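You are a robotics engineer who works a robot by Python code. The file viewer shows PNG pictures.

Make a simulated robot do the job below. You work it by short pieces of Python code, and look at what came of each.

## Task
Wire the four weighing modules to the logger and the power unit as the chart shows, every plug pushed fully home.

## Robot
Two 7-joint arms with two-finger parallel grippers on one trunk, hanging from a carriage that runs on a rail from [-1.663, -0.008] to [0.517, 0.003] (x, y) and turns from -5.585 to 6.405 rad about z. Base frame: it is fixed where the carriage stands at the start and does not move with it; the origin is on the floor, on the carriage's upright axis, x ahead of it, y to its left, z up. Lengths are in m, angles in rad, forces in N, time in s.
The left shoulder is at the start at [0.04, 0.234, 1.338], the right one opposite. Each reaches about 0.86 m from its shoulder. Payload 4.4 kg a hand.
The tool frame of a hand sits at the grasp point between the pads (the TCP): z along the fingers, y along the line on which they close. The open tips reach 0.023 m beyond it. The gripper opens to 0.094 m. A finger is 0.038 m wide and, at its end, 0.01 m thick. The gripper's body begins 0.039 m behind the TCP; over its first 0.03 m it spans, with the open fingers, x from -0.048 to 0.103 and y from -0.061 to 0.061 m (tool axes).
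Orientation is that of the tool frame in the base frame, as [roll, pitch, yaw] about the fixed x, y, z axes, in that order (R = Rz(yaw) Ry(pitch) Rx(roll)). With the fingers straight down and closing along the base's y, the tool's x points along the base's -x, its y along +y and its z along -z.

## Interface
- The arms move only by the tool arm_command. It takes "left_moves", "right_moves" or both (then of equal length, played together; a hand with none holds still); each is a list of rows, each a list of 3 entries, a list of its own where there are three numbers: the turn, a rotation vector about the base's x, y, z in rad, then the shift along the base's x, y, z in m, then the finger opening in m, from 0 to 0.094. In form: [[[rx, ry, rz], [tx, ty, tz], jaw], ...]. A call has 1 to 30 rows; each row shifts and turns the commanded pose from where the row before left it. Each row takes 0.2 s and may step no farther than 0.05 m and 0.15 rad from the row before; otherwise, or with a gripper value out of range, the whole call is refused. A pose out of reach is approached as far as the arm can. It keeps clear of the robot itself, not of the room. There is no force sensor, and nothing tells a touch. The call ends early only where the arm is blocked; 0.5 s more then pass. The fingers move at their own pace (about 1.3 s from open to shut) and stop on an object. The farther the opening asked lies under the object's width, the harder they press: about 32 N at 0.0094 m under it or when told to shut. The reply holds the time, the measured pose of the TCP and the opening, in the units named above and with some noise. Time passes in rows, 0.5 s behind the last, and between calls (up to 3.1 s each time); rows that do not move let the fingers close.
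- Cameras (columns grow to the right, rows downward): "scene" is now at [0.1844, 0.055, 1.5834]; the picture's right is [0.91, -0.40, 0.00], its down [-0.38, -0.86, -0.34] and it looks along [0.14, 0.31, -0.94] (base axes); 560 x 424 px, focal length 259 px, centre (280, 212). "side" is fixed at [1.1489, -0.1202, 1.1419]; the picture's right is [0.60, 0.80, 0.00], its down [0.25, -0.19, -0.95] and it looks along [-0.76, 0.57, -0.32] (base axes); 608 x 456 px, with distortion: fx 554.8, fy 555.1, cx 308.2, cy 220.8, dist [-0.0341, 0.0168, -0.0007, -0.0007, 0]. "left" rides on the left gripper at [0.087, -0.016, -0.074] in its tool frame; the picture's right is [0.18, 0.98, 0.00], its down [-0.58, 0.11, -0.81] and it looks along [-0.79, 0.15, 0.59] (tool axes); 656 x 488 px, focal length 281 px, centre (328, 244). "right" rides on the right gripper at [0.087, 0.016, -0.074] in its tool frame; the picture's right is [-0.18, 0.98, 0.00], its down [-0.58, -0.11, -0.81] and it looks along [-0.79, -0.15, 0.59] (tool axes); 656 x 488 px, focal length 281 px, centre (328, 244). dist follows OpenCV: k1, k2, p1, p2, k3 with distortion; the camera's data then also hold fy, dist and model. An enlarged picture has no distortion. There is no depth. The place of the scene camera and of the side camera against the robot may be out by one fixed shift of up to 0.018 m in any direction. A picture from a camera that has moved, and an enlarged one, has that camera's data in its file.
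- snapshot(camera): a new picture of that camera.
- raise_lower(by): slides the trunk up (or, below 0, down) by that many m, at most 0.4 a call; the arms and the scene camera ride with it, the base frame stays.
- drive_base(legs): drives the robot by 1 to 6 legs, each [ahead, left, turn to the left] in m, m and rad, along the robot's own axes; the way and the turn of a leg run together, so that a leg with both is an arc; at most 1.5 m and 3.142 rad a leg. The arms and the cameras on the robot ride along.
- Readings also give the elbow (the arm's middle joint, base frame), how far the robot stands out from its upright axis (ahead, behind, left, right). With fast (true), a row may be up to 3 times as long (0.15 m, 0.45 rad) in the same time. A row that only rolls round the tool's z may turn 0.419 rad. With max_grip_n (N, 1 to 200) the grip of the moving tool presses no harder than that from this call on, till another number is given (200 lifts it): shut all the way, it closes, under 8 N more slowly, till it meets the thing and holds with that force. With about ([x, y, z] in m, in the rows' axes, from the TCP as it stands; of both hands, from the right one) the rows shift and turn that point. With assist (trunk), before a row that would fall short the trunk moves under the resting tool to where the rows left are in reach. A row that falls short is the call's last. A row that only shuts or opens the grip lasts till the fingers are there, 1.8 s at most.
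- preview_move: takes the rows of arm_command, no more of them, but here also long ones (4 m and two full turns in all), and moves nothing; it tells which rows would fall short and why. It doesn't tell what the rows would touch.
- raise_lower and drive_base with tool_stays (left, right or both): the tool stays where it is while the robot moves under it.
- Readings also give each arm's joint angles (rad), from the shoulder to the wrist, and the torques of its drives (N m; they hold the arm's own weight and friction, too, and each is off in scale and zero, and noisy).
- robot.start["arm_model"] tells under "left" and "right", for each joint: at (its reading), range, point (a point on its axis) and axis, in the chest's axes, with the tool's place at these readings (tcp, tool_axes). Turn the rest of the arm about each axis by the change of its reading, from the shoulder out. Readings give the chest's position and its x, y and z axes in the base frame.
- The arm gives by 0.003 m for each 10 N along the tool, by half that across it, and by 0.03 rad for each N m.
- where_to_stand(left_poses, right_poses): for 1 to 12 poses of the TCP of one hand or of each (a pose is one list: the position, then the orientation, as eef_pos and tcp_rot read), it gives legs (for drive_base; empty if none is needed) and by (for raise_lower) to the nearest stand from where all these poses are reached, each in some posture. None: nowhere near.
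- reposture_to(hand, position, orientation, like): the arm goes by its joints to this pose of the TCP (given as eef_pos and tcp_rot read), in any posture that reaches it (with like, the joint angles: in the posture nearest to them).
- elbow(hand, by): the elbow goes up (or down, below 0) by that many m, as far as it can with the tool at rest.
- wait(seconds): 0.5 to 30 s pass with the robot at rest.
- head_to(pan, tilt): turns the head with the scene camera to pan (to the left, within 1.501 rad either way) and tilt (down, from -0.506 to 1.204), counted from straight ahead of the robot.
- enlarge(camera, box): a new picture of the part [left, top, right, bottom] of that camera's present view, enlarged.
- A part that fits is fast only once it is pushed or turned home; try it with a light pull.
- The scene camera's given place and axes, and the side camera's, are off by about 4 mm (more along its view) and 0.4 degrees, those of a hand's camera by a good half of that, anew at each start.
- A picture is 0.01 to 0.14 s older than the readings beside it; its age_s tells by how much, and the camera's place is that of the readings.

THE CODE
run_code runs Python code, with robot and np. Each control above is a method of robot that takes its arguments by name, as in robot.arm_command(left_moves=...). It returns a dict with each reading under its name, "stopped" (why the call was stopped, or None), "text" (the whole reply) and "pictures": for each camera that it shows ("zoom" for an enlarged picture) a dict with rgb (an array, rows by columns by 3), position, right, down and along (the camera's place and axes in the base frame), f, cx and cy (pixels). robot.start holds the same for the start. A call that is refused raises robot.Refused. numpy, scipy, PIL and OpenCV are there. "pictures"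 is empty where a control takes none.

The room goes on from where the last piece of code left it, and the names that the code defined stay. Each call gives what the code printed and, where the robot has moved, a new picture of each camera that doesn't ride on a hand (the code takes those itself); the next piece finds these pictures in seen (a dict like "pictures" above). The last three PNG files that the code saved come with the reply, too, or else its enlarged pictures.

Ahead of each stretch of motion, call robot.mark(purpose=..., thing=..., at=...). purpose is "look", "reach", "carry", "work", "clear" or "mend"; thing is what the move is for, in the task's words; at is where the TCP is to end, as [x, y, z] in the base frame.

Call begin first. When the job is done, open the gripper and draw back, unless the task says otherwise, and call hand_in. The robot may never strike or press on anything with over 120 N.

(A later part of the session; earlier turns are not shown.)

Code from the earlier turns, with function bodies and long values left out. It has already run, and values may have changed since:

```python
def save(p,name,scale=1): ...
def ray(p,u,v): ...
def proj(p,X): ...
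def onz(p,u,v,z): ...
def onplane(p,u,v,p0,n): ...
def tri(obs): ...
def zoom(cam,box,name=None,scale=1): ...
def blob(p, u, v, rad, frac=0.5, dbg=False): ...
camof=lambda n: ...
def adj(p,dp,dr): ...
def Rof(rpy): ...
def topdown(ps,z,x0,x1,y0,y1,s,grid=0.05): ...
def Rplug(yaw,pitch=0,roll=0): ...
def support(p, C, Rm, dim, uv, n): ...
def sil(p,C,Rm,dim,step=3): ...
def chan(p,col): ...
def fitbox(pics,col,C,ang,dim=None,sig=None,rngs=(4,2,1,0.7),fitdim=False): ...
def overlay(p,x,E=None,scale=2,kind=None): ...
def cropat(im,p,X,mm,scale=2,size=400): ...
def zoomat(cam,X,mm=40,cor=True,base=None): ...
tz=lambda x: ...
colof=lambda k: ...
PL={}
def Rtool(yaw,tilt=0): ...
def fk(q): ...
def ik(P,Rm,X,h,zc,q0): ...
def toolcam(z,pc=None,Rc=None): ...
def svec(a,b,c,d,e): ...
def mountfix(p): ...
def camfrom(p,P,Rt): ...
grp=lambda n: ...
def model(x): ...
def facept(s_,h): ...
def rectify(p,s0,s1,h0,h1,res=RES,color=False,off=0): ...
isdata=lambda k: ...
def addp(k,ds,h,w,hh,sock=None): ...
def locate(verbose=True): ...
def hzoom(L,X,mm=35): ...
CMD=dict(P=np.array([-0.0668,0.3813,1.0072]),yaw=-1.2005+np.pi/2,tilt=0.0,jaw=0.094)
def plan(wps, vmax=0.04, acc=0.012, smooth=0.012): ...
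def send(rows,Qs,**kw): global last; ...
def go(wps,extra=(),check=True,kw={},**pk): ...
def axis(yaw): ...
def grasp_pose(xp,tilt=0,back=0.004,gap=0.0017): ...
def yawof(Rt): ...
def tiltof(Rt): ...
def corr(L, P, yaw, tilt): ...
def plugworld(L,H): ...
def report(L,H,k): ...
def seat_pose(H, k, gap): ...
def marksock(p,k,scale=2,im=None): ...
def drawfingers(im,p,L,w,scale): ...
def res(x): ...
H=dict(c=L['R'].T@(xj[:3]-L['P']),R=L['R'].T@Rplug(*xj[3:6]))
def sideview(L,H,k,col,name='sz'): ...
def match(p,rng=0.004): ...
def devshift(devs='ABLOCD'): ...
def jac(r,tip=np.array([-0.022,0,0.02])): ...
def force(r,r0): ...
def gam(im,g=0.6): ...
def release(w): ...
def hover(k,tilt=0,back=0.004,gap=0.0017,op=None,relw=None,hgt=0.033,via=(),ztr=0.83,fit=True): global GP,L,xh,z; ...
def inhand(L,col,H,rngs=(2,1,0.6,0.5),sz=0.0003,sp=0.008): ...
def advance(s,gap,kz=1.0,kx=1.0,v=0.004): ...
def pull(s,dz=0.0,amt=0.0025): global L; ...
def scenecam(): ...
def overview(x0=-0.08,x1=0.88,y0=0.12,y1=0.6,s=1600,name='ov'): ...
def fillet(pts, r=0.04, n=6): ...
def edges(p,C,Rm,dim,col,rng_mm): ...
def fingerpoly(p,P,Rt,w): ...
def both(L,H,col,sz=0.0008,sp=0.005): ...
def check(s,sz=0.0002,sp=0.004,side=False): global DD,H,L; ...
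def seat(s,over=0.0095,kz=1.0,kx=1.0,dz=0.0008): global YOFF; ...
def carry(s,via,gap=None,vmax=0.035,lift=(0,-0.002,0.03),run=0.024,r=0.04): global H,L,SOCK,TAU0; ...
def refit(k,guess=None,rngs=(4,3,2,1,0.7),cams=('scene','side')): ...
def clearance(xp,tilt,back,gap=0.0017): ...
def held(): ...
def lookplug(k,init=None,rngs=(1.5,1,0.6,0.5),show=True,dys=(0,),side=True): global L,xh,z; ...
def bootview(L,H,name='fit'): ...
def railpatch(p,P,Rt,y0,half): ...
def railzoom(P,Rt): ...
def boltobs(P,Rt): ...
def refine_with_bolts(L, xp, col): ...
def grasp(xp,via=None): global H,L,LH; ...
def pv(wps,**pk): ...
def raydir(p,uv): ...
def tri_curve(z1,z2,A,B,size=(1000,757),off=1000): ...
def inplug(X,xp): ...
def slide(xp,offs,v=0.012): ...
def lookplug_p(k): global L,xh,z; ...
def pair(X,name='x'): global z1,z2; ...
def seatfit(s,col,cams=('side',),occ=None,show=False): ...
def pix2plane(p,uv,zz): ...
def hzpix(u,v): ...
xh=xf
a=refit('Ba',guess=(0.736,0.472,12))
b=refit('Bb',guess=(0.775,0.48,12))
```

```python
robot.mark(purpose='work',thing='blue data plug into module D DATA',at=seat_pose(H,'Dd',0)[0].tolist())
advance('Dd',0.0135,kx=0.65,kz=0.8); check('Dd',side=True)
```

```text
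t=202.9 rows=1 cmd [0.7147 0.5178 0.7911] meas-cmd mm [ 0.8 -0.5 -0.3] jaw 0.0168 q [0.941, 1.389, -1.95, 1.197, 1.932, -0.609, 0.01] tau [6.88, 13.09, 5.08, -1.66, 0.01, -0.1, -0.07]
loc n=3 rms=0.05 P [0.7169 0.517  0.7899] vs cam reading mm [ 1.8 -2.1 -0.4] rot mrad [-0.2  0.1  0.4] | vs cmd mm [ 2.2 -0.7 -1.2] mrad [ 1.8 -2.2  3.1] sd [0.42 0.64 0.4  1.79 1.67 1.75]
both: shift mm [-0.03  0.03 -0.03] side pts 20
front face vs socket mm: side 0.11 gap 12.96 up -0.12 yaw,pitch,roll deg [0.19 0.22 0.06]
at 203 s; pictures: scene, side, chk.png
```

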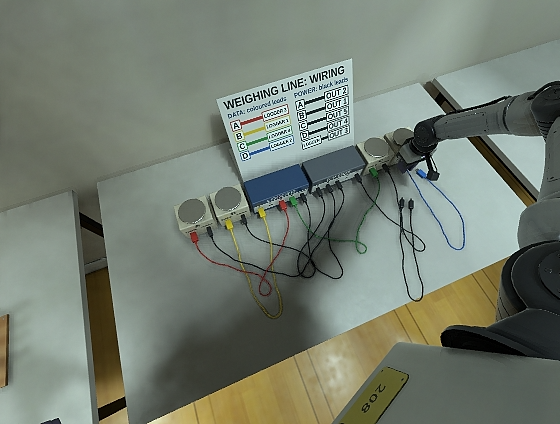

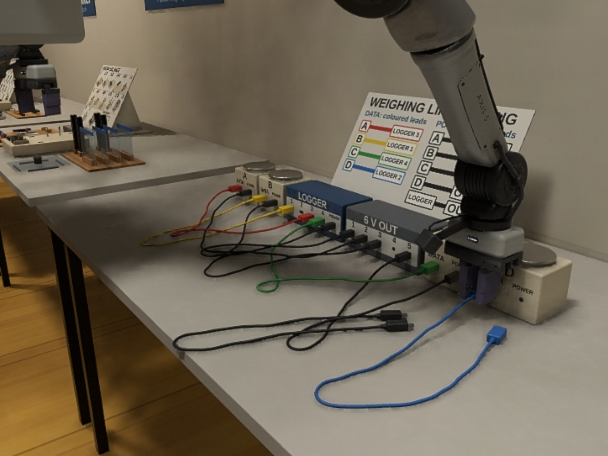

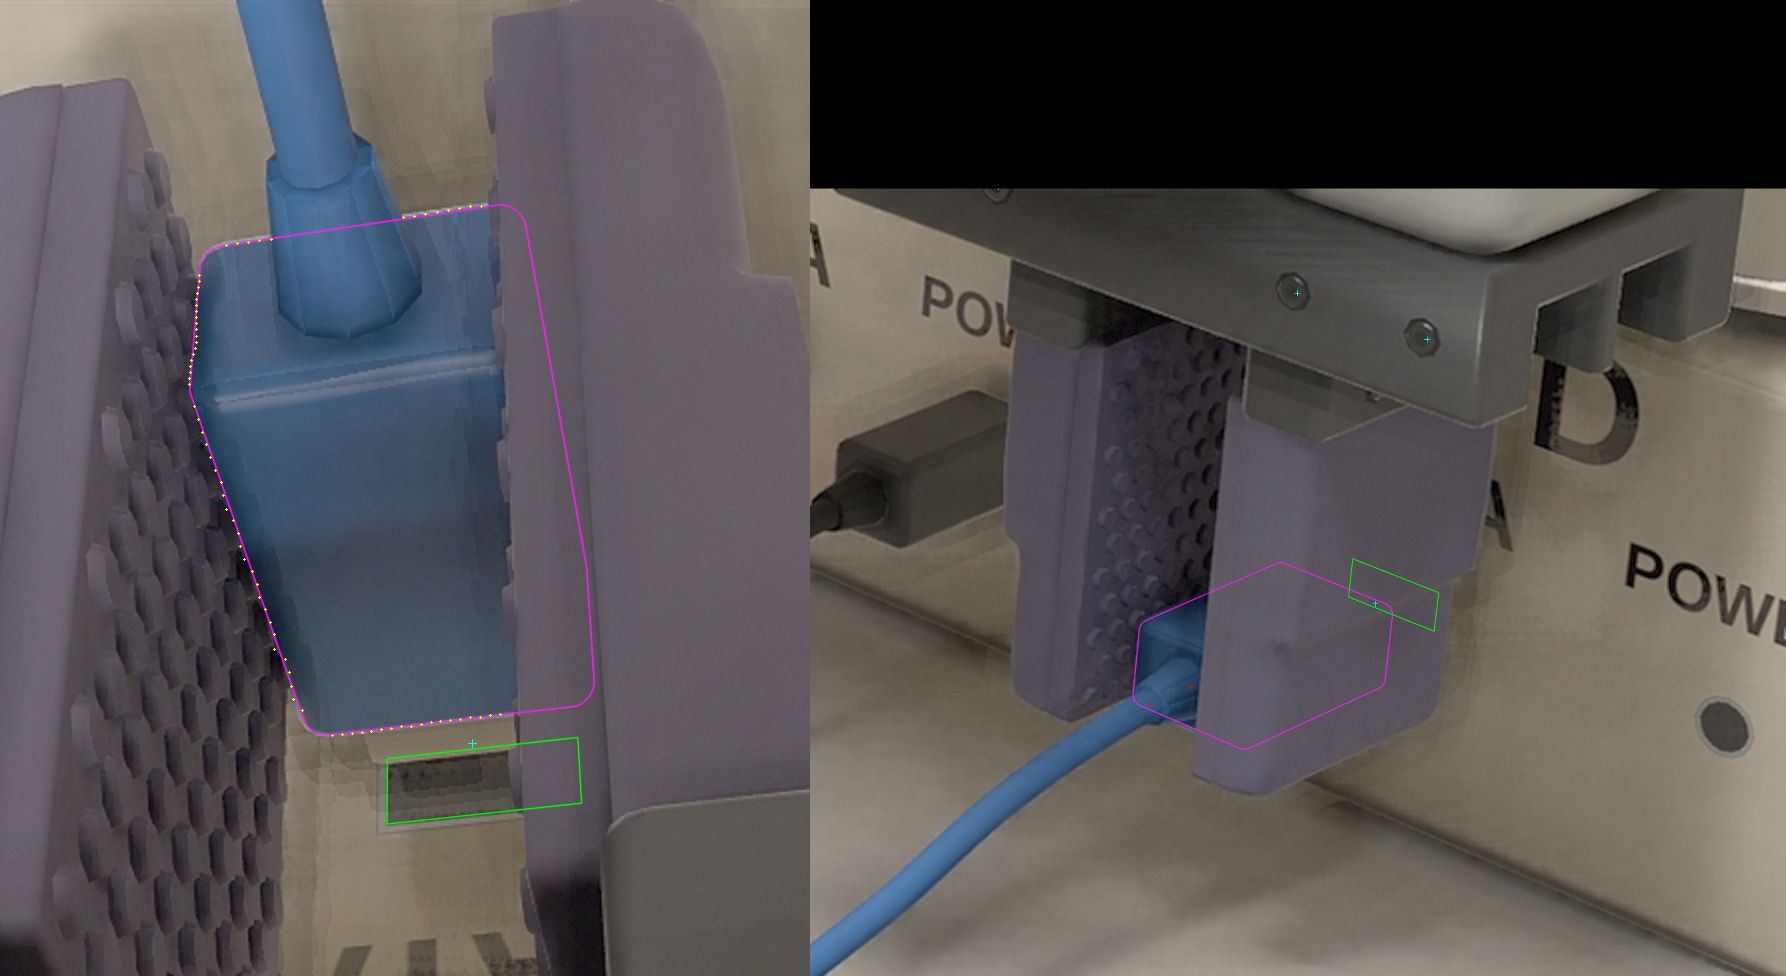

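```python
ok=seat('Dd',kz=0.3,kx=0.3)
print(ok)
im=refit('Bb',guess=(0.776,0.481,10)); save(im,'fit')
overview()
```

```text
t=204.5 rows=6 cmd [0.7145 0.5402 0.7919] meas-cmd mm [ 2.5 -9.6 -1.6] jaw 0.0168 q [0.939, 1.353, -1.923, 1.126, 1.969, -0.661, -0.035] tau [12.22, 10.92, 8.76, -4.88, -0.09, 2.13, -0.08]
force N [ 2.4 13.  -3.4] resid [ 1.34 -1.06 -0.36 -0.63 -0.08 -0.18  0.1 ]
loc n=7 rms=0.02 P [0.7168 0.5308 0.7901] vs cam reading mm [ 0.2 -1.4 -0. ] rot mrad [0.  0.6 0. ] | vs cmd mm [ 2.3 -9.4 -1.8] mrad [-12.7  -2.4   3.4] sd [0.1  0.11 0.1  1.78 1.05 1.29]
inhand shift mm [-0.05  0.01 -0.01] ang deg [-0.01  0.    0.  ] c [-0.0077  0.0002  0.0181]
front face vs socket mm: side 0.04 gap -0.58 up -0.20 yaw,pitch,roll deg [ 0.2  -0.62  0.07]
t=205.4 rows=3 cmd [0.7146 0.5284 0.7911] meas-cmd mm [ 2.3  1.9 -1.2] jaw 0.0168 q [0.93, 1.363, -1.925, 1.15, 1.953, -0.632, -0.014] tau [5.63, 13.42, 3.39, -0.59, 0.21, -0.97, -0.22]
force N [-1.6 -5.1  1.6] resid [ 1.19 -0.47 -0.49 -0.11 -0.1  -0.07  0.05]
loc n=7 rms=0.03 P [0.7166 0.5305 0.7897] vs cam reading mm [ 0.9 -2.3  0.7] rot mrad [ 0.1 -0.9  1.4] | vs cmd mm [ 2.1  2.1 -1.4] mrad [ 5.  -4.3  0.5] sd [0.1  0.11 0.1  1.78 1.04 1.3 ]
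inhand shift mm [-0.04  0.01 -0.01] ang deg [-0.01  0.01  0.01] c [-0.0077  0.0002  0.0181]
front face vs socket mm: side -0.01 gap -0.60 up -0.21 yaw,pitch,roll deg [ 0.02  0.41 -0.05]
moved under pull mm -0.02
True
Bb [0.7768 0.4819 0.7456] [16.3  0.3 -0.1] 109
at 205 s; pictures: scene, side, chk.png, fit.png, ov.png
```

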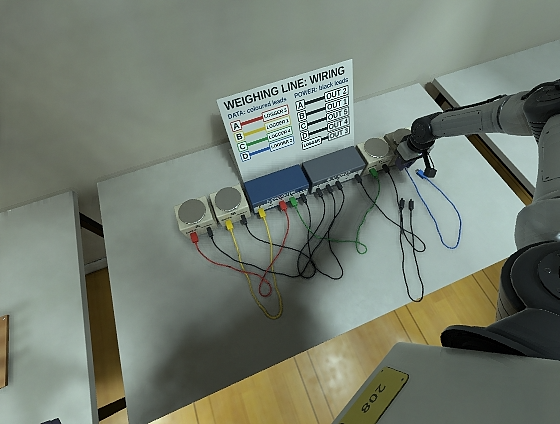

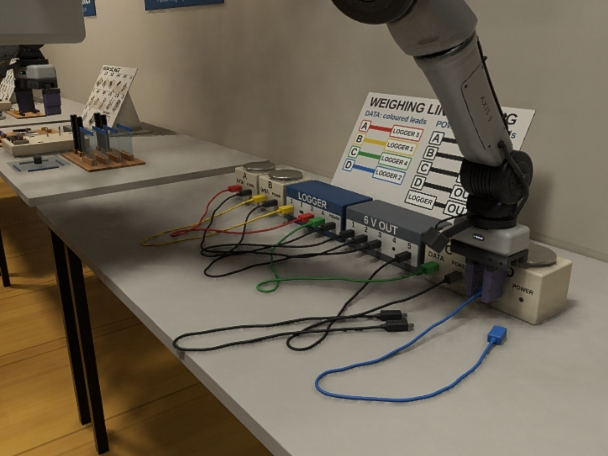

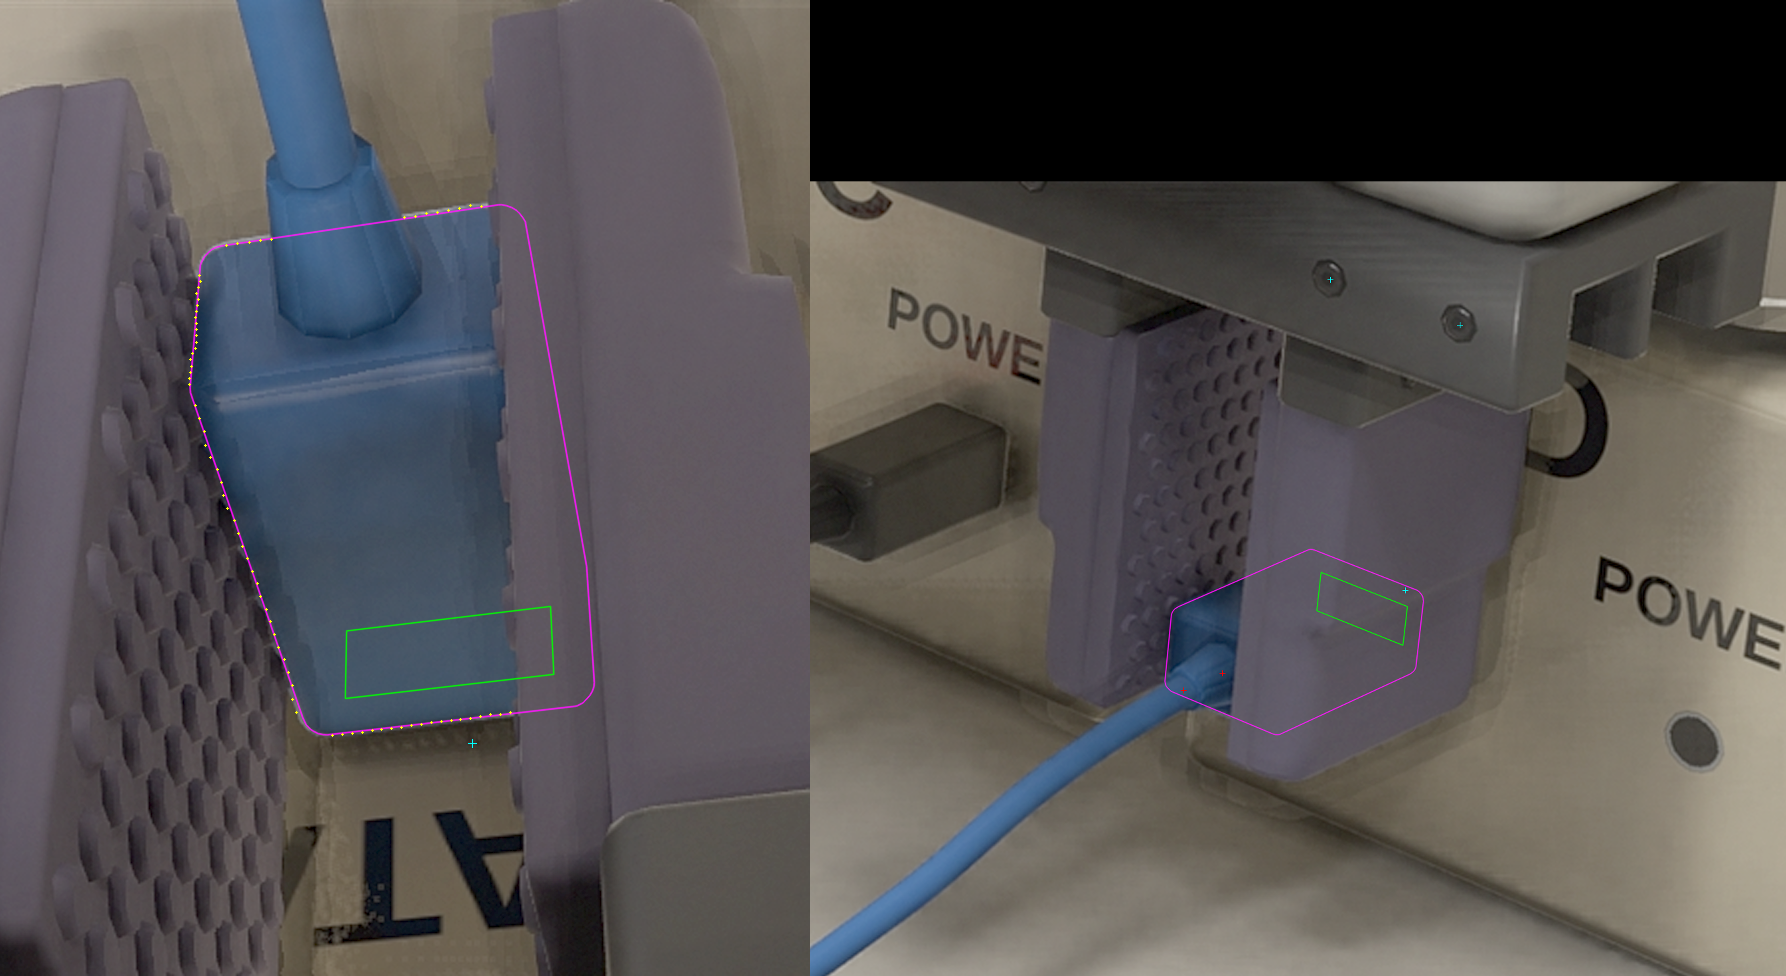

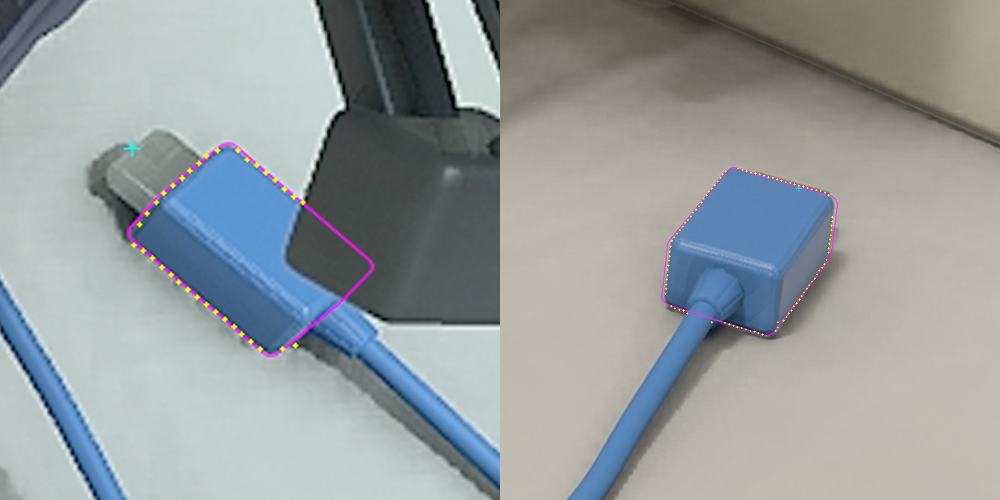

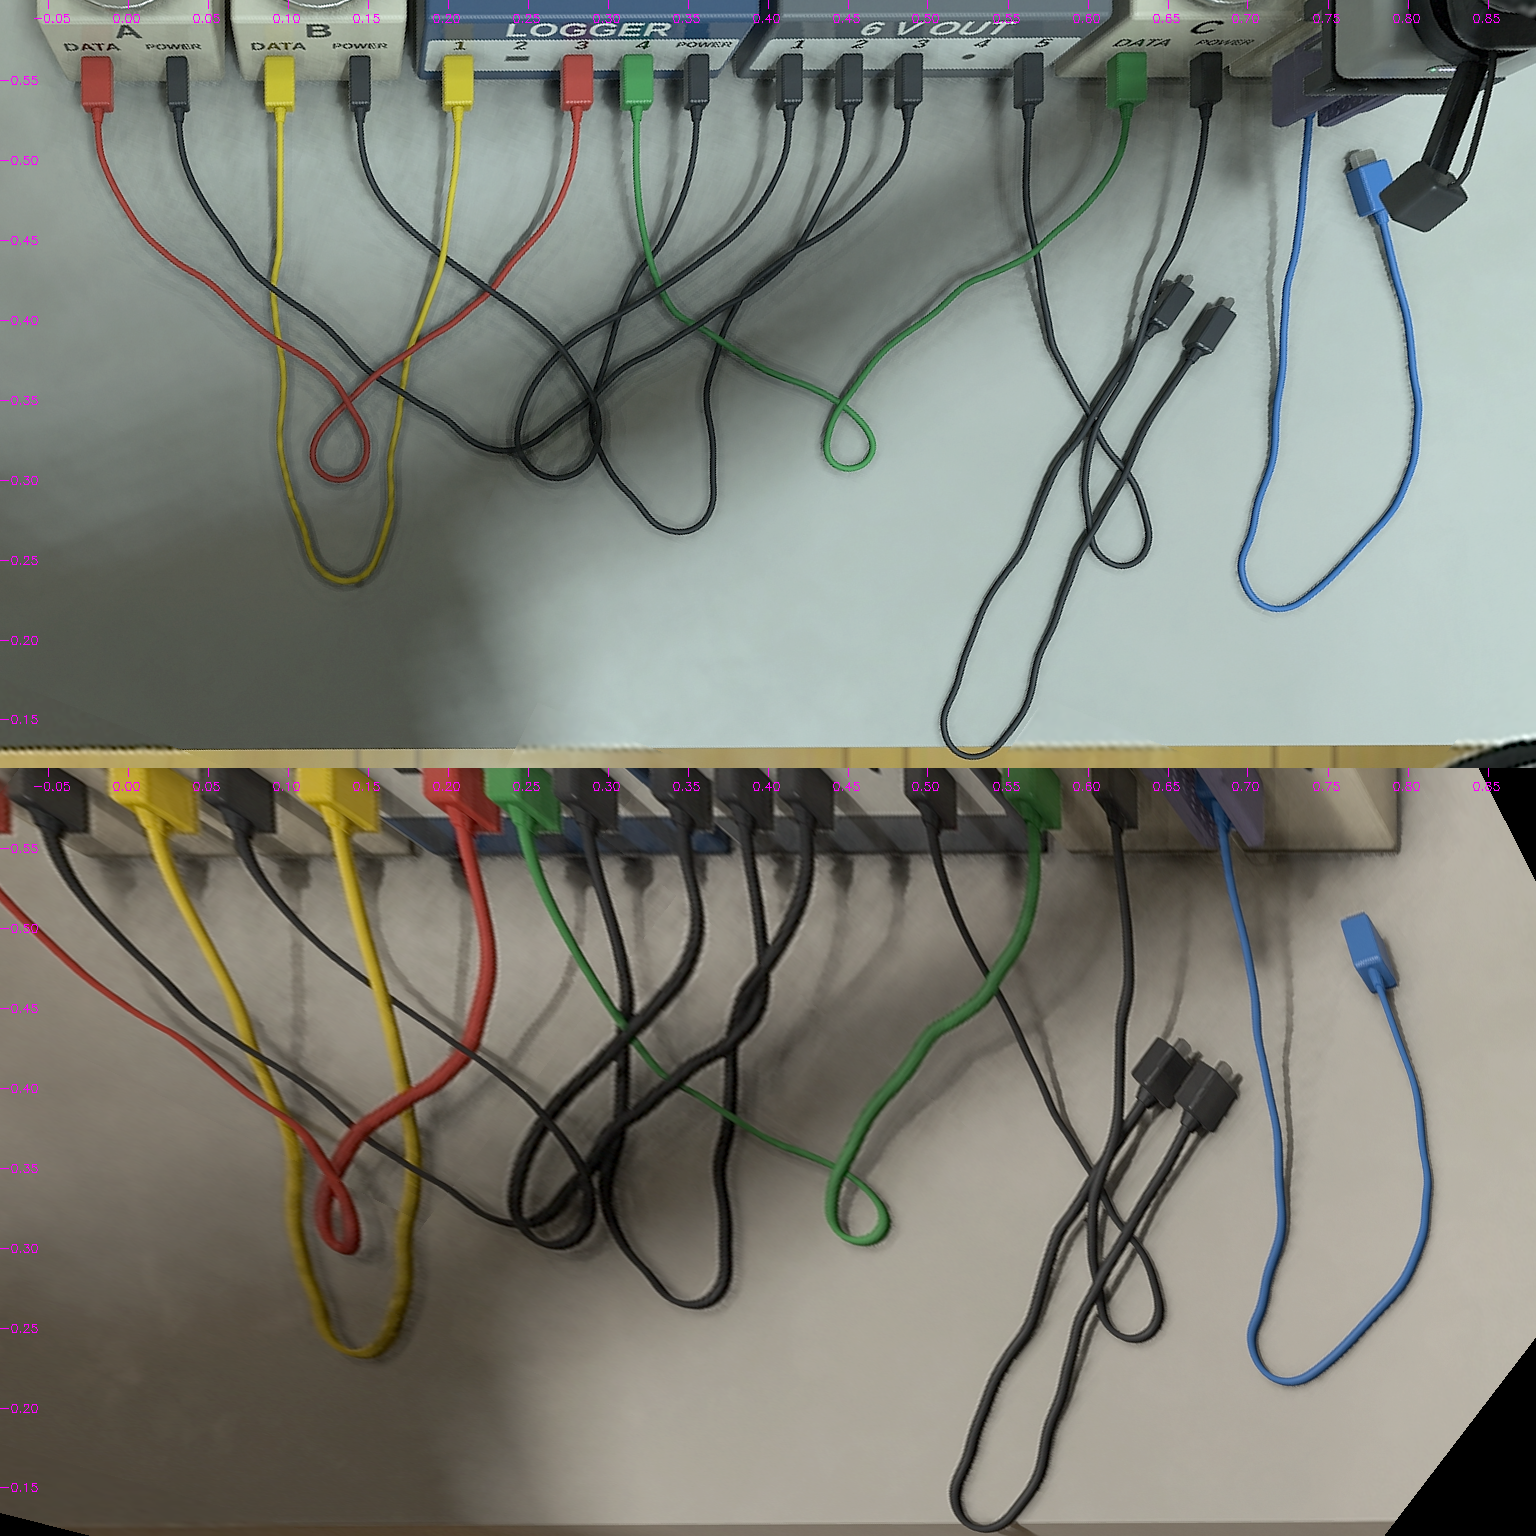

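```python
P0=CMD['P'].copy()
hover('Bb',back=0.004,relw=0.025,via=[P0+[0.03,-0.025,0.028]])
```

```text
t=206.7 rows=1 cmd [0.7146 0.5284 0.7911] meas-cmd mm [ 2.3 -0.5 -0.9] jaw 0.025 q [0.929, 1.365, -1.923, 1.15, 1.96, -0.639, -0.023] tau [7.39, 12.5, 5.13, -2.24, 0.06, -0.08, -0.14]
t=208.5 rows=7 cmd [0.7778 0.4746 0.7969] meas-cmd mm [ 1.7 -1.4 -0.8] jaw 0.026 q [0.798, 1.464, -1.906, 1.143, 2.159, -0.567, -0.546] tau [5.27, 16.0, 3.89, -2.2, 0.0, -0.11, -0.13]
loc n=3 rms=0.04 P [0.7797 0.4736 0.7956] vs cam reading mm [ 1.  -2.5  0.2] rot mrad [-0.2  0.1  1.1] | vs cmd mm [ 2.  -1.1 -1.3] mrad [ 1.2 -3.3  2.9] sd [0.56 0.66 0.44 1.79 1.51 1.59]
Bb fit [0.7763 0.4825 0.7453] yaw 16.5 inl 129 moved mm [-0.5  0.6 -0.4]
at 209 s; pictures: scene, side, hz.png
```

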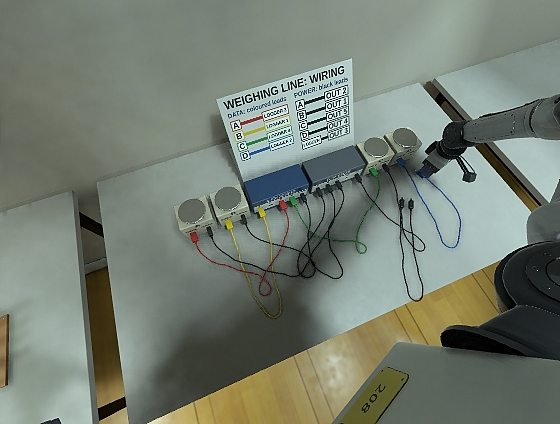

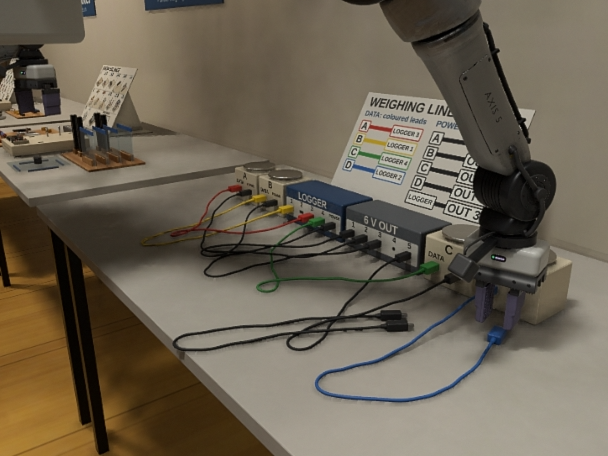

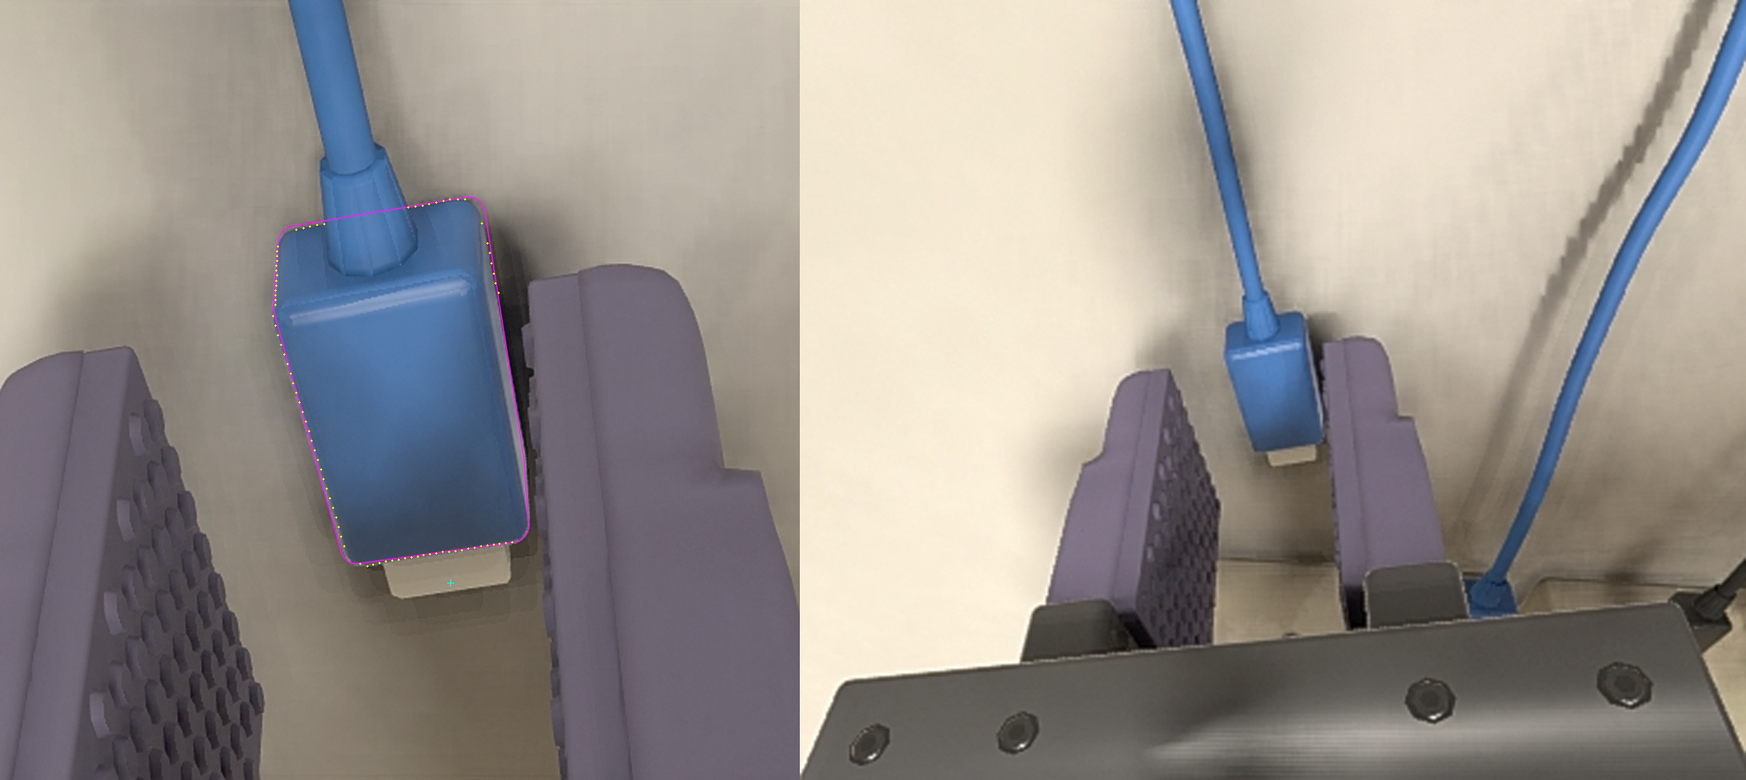

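```python
grasp(xh)
assert held()
Ps,ys,ts=seat_pose(H,'L2',0.0155)
robot.mark(purpose='carry',thing='blue data plug to LOGGER 2',at=Ps.tolist())
P0=CMD['P'].copy(); y0,t0=CMD['yaw'],CMD['tilt']
for yy,zz in ((0.485,1.11),(0.50,1.10),(0.515,1.09)):
    pts=fillet([P0,P0+[0,0,0.03],np.array([0.765,0.47,1.04]),np.array([0.62,yy,zz+0.01]),np.array([0.42,yy,zz-0.01])],0.09)
    d=np.cumsum([np.linalg.norm(b-a) for a,b in zip([P0]+pts[:-1],pts)]); f=np.clip((d-0.02)/(0.35),0,1)
    w=[(p_,y0+(ys-y0)*fi,t0+(ts-t0)*fi,0.0,0.012 if di<0.015 else 0.038) for p_,fi,di in zip(pts,f,d)]
    if pv(w,vmax=0.038,smooth=0.001):
        go(w,vmax=0.038,smooth=0.001); break
    print('no',yy,zz)
z2=zoom('side',[170,20,600,420]); save(gam(np.asarray(z2['rgb'])),'y',2)
```

```text
t=210.4 rows=5 cmd [0.7766 0.4759 0.765 ] meas-cmd mm [ 1.2 -2.4 -1.7] jaw 0.0167 q [0.703, 1.372, -1.883, 1.028, 2.292, -0.539, -0.648] tau [5.37, 17.25, 3.26, -2.57, 0.11, -0.08, -0.09]
loc n=0 rms=0.00 P [0.7801 0.4746 0.7639] vs cam reading mm [ 1.5 -0.5  1. ] rot mrad [0. 0. 0.] | vs cmd mm [ 3.5 -1.3 -1.1] mrad [-0.7 -0.9  1.6] sd [0. 0. 0. 0. 0. 0.]
bolts [(0.99, -1.2, 1.8), (0.99, -1.35, 1.8), (0.88, -1.05, 1.8)]
TCP z 0.7639 with bolts 0.7624 planned 0.7642
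inhand shift mm [-0.02 -0.26 -0.02] ang deg [ 0.01 -0.02  0.  ] c [-0.0089  0.0003  0.017 ]
t=214.8 rows=20 cmd [0.42  0.485 1.1  ] meas-cmd mm [ 1.5 -2.7  0.5] jaw 0.0167 q [1.052, 1.485, -1.079, 2.241, 1.524, -1.578, 1.112] tau [8.22, 8.0, 8.61, 0.72, 0.19, 0.02, -0.16]
at 215 s; pictures: scene, side, hz.png, y.png
```

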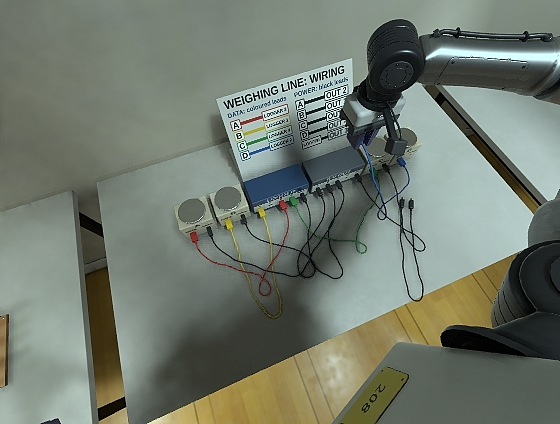

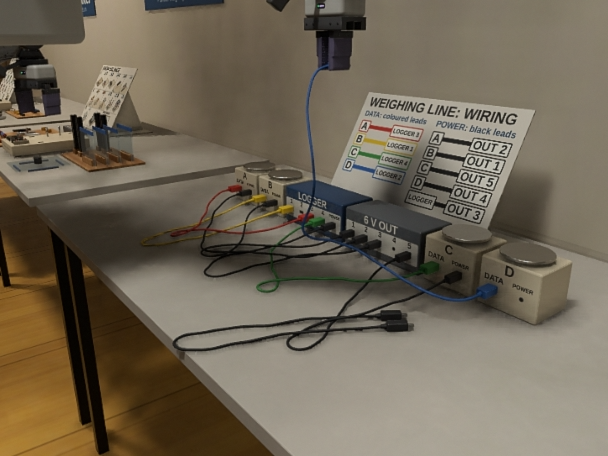

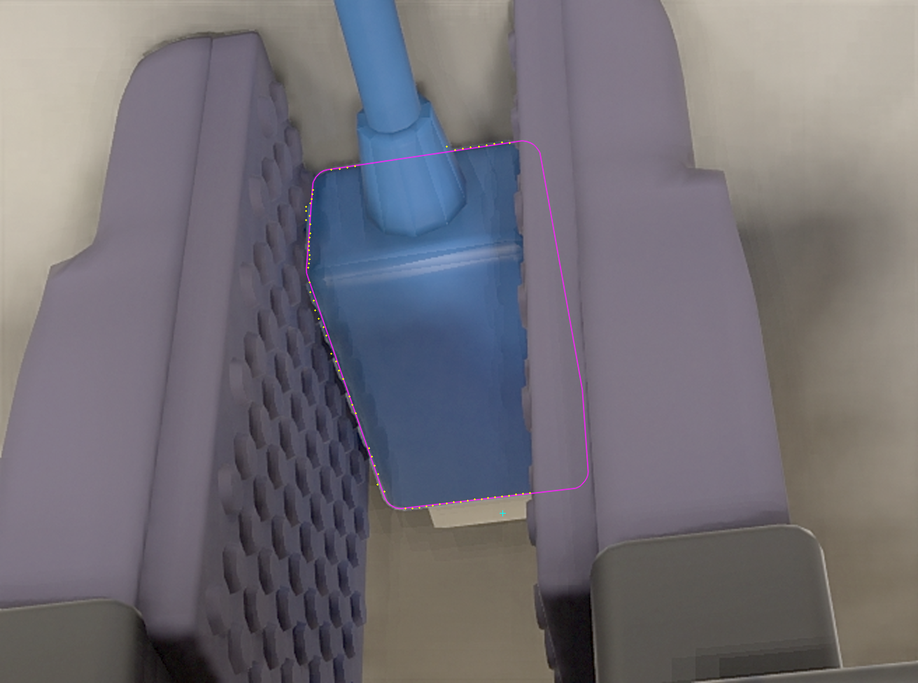

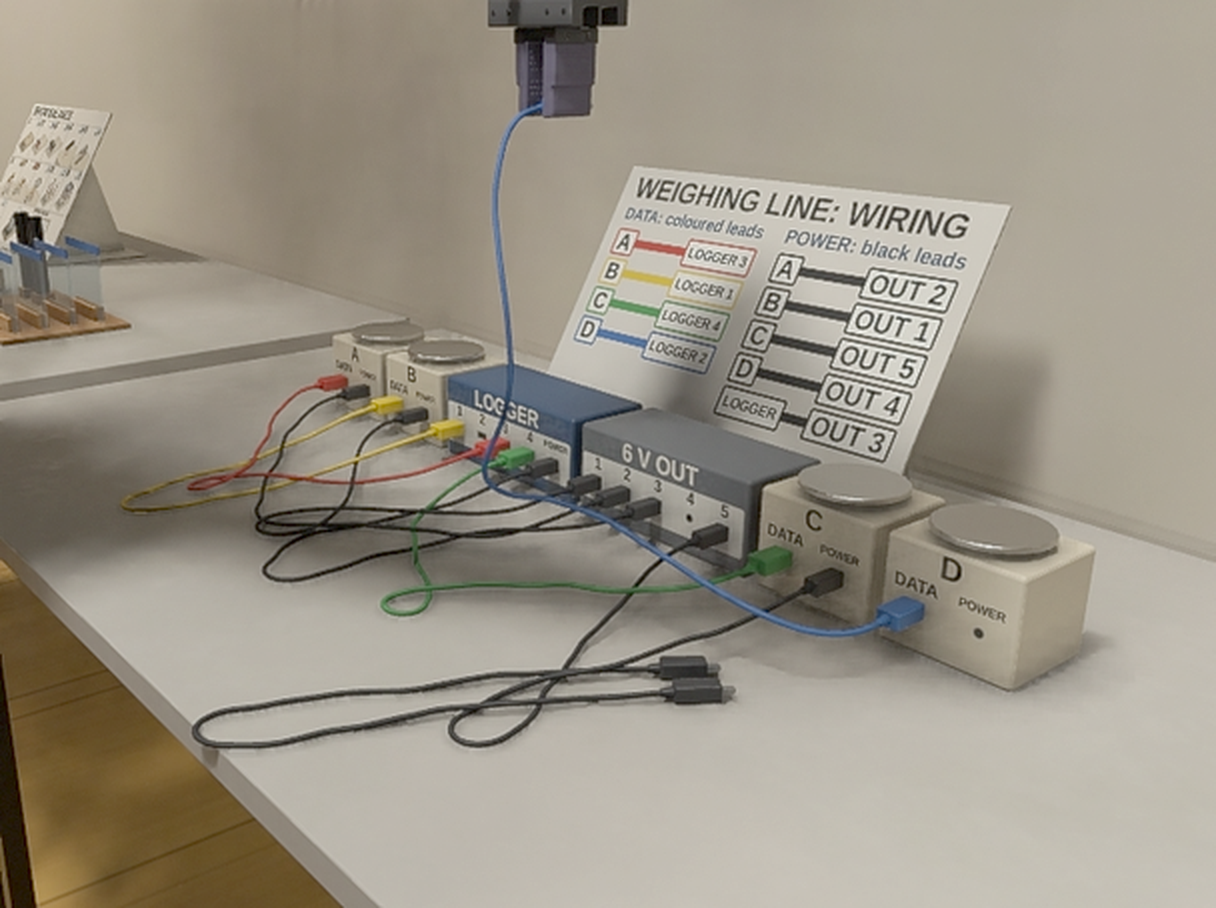

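```python
carry('L2',[(0.285,0.48,1.0),(0.24,0.478,0.87),(0.2385,0.482,0.805)],lift=None,r=0.06,run=0.016)
overview()
```

```text
t=218.5 rows=15 cmd [0.2386 0.5119 0.7887] meas-cmd mm [ 1.3 -2.6 -0.8] jaw 0.0166 q [0.775, 0.771, -1.395, 1.639, 0.967, -1.23, 1.292] tau [14.2, 5.41, 7.66, 4.38, 0.08, 0.03, -0.06]
loc n=4 rms=0.01 P [0.2417 0.5097 0.7869] vs cam reading mm [ 0.6 -1.3  0.8] rot mrad [-0.   0.  -0.1] | vs cmd mm [ 3.2 -2.2 -1.8] mrad [-0.4  1.6 -1.7] sd [0.23 0.16 0.13 1.8  0.89 1.35]
both: shift mm [-0.03  0.44 -0.34] side pts 0
inhand shift mm [-0.06  0.19 -0.1 ] ang deg [-0.01 -0.02  0.01] c [-0.009   0.0003  0.0171]
front face vs socket mm: side 1.93 gap 17.08 up -2.21 yaw,pitch,roll deg [-0.11 -0.04  0.14]
at 218 s; pictures: scene, side, chk.png, ov.png
```

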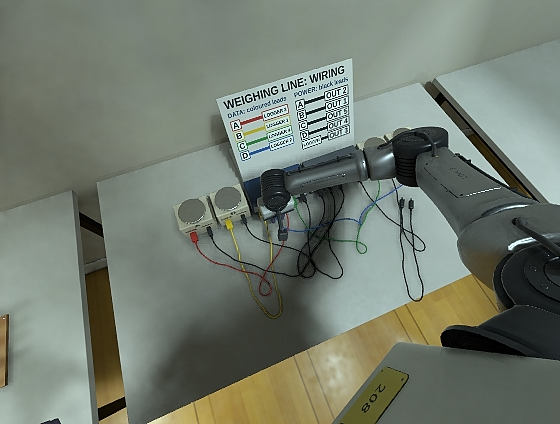

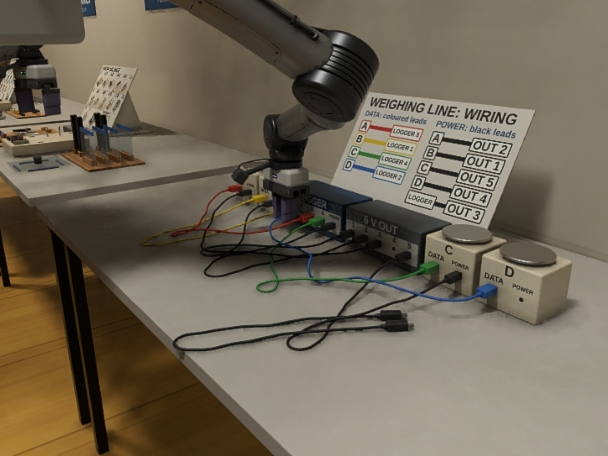

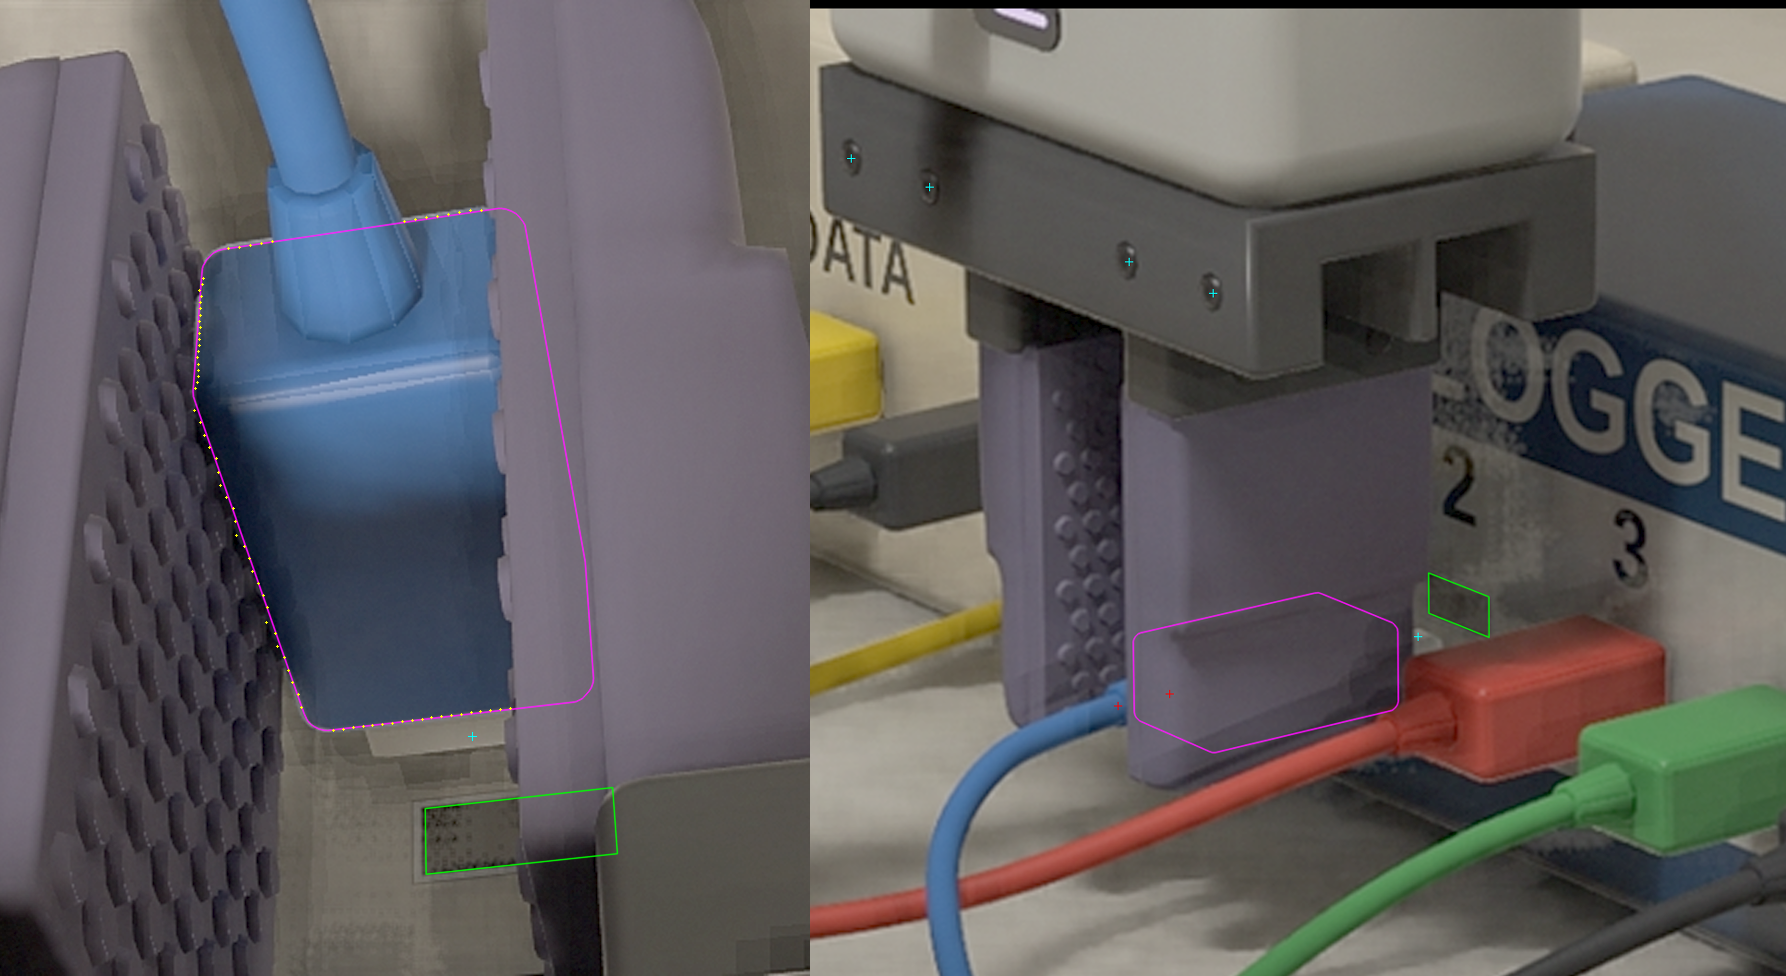

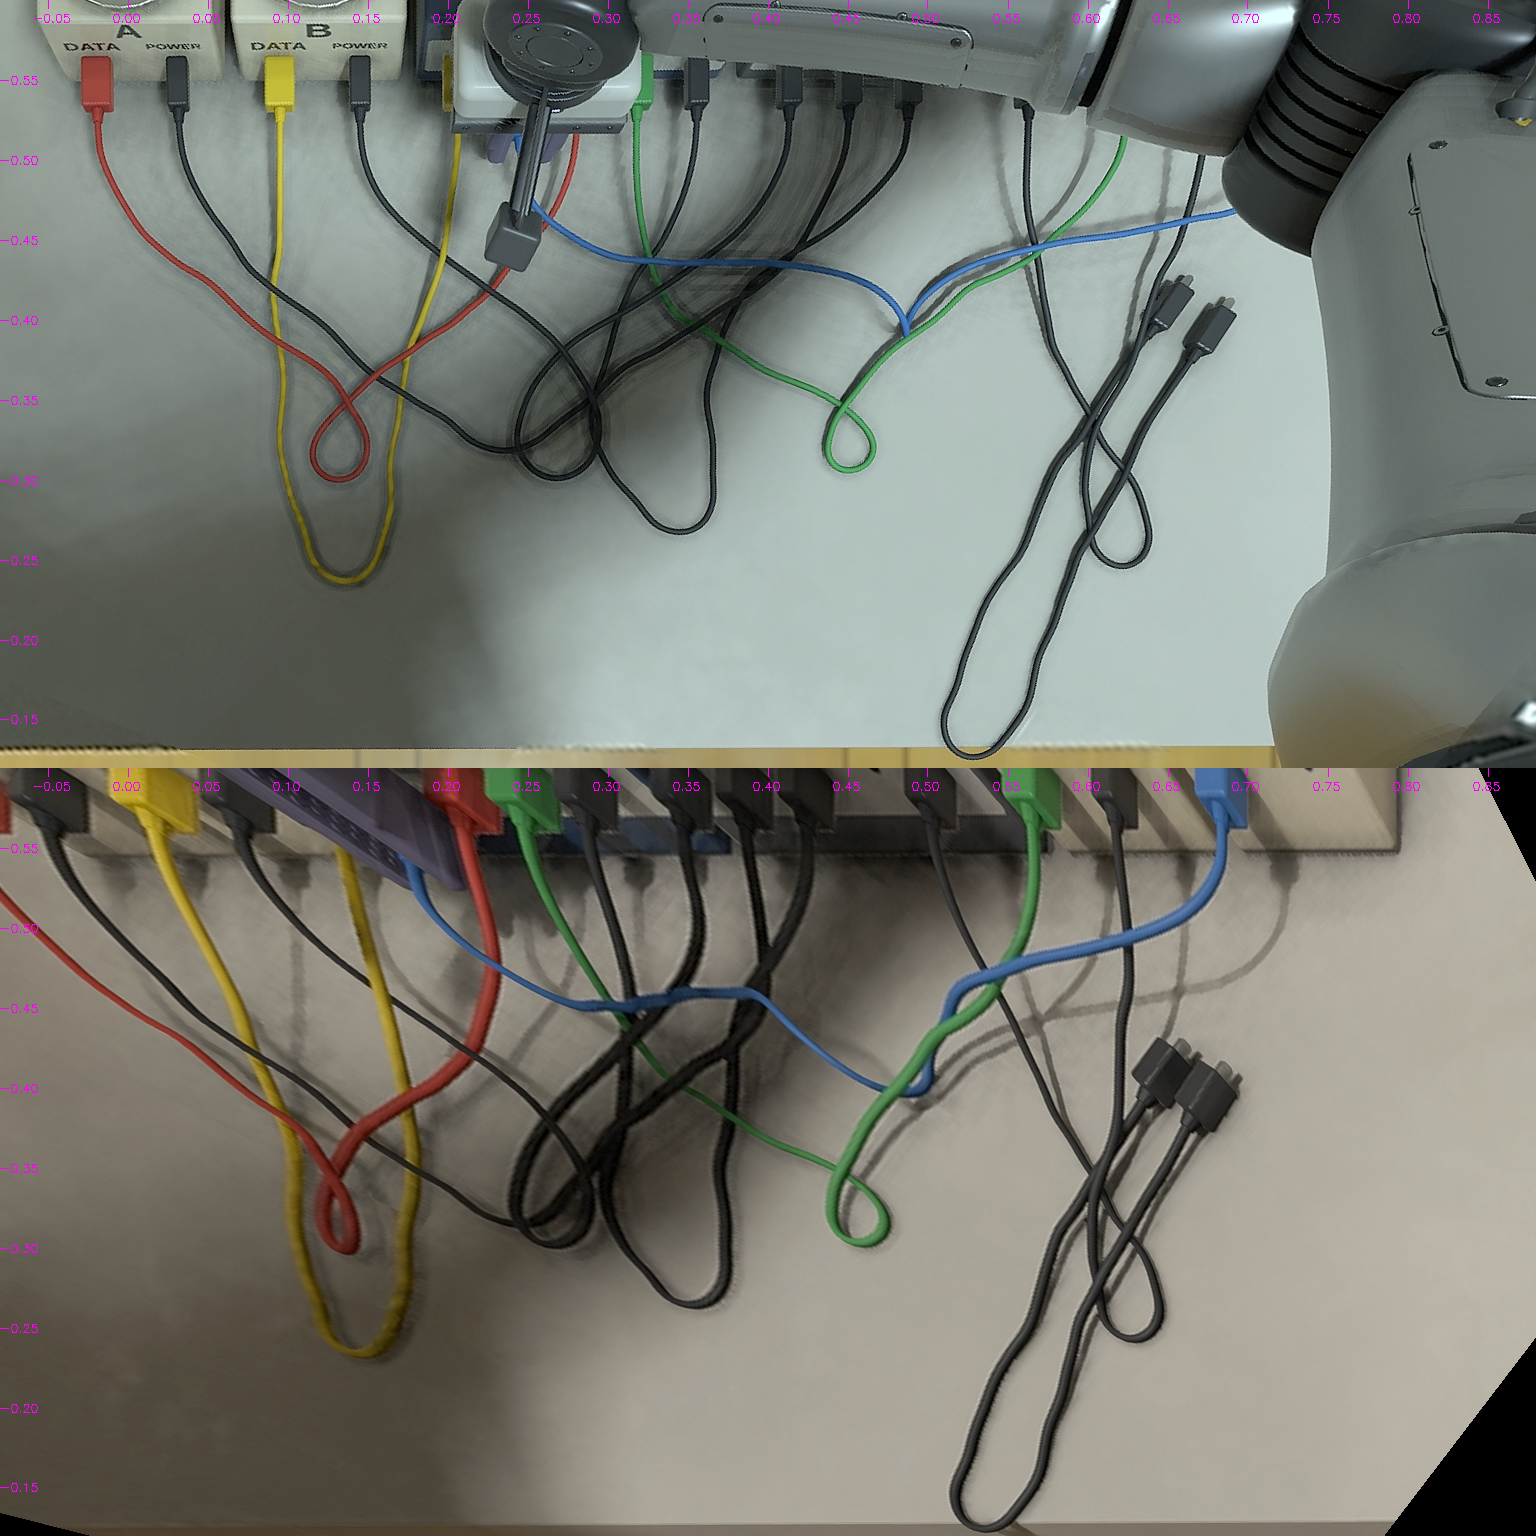

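```python
robot.mark(purpose='work',thing='blue data plug into LOGGER 2',at=seat_pose(H,'L2',0)[0].tolist())
advance('L2',0.0138,kx=0.8,kz=0.75); check('L2',side=True)
```

```text
t=219.1 rows=2 cmd [0.237  0.5151 0.7903] meas-cmd mm [ 1.7 -3.1 -0.4] jaw 0.0166 q [0.801, 0.768, -1.419, 1.63, 0.984, -1.222, 1.293] tau [14.0, 5.26, 7.75, 4.24, 0.1, -0.08, -0.14]
loc n=4 rms=0.01 P [0.2395 0.5135 0.7894] vs cam reading mm [ 1.2 -1.6  1. ] rot mrad [ 0.  -1.   0.3] | vs cmd mm [ 2.4 -1.6 -1. ] mrad [ 0.   2.1 -1.8] sd [0.23 0.16 0.13 1.8  0.92 1.33]
both: shift mm [-0.03  0.26 -0.24] side pts 0
inhand shift mm [-0.05  0.08 -0.07] ang deg [-0.01 -0.01  0.01] c [-0.0091  0.0003  0.0171]
front face vs socket mm: side -0.32 gap 13.15 up 0.22 yaw,pitch,roll deg [-0.13 -0.03  0.18]
at 219 s; pictures: scene, side, chk.png
```

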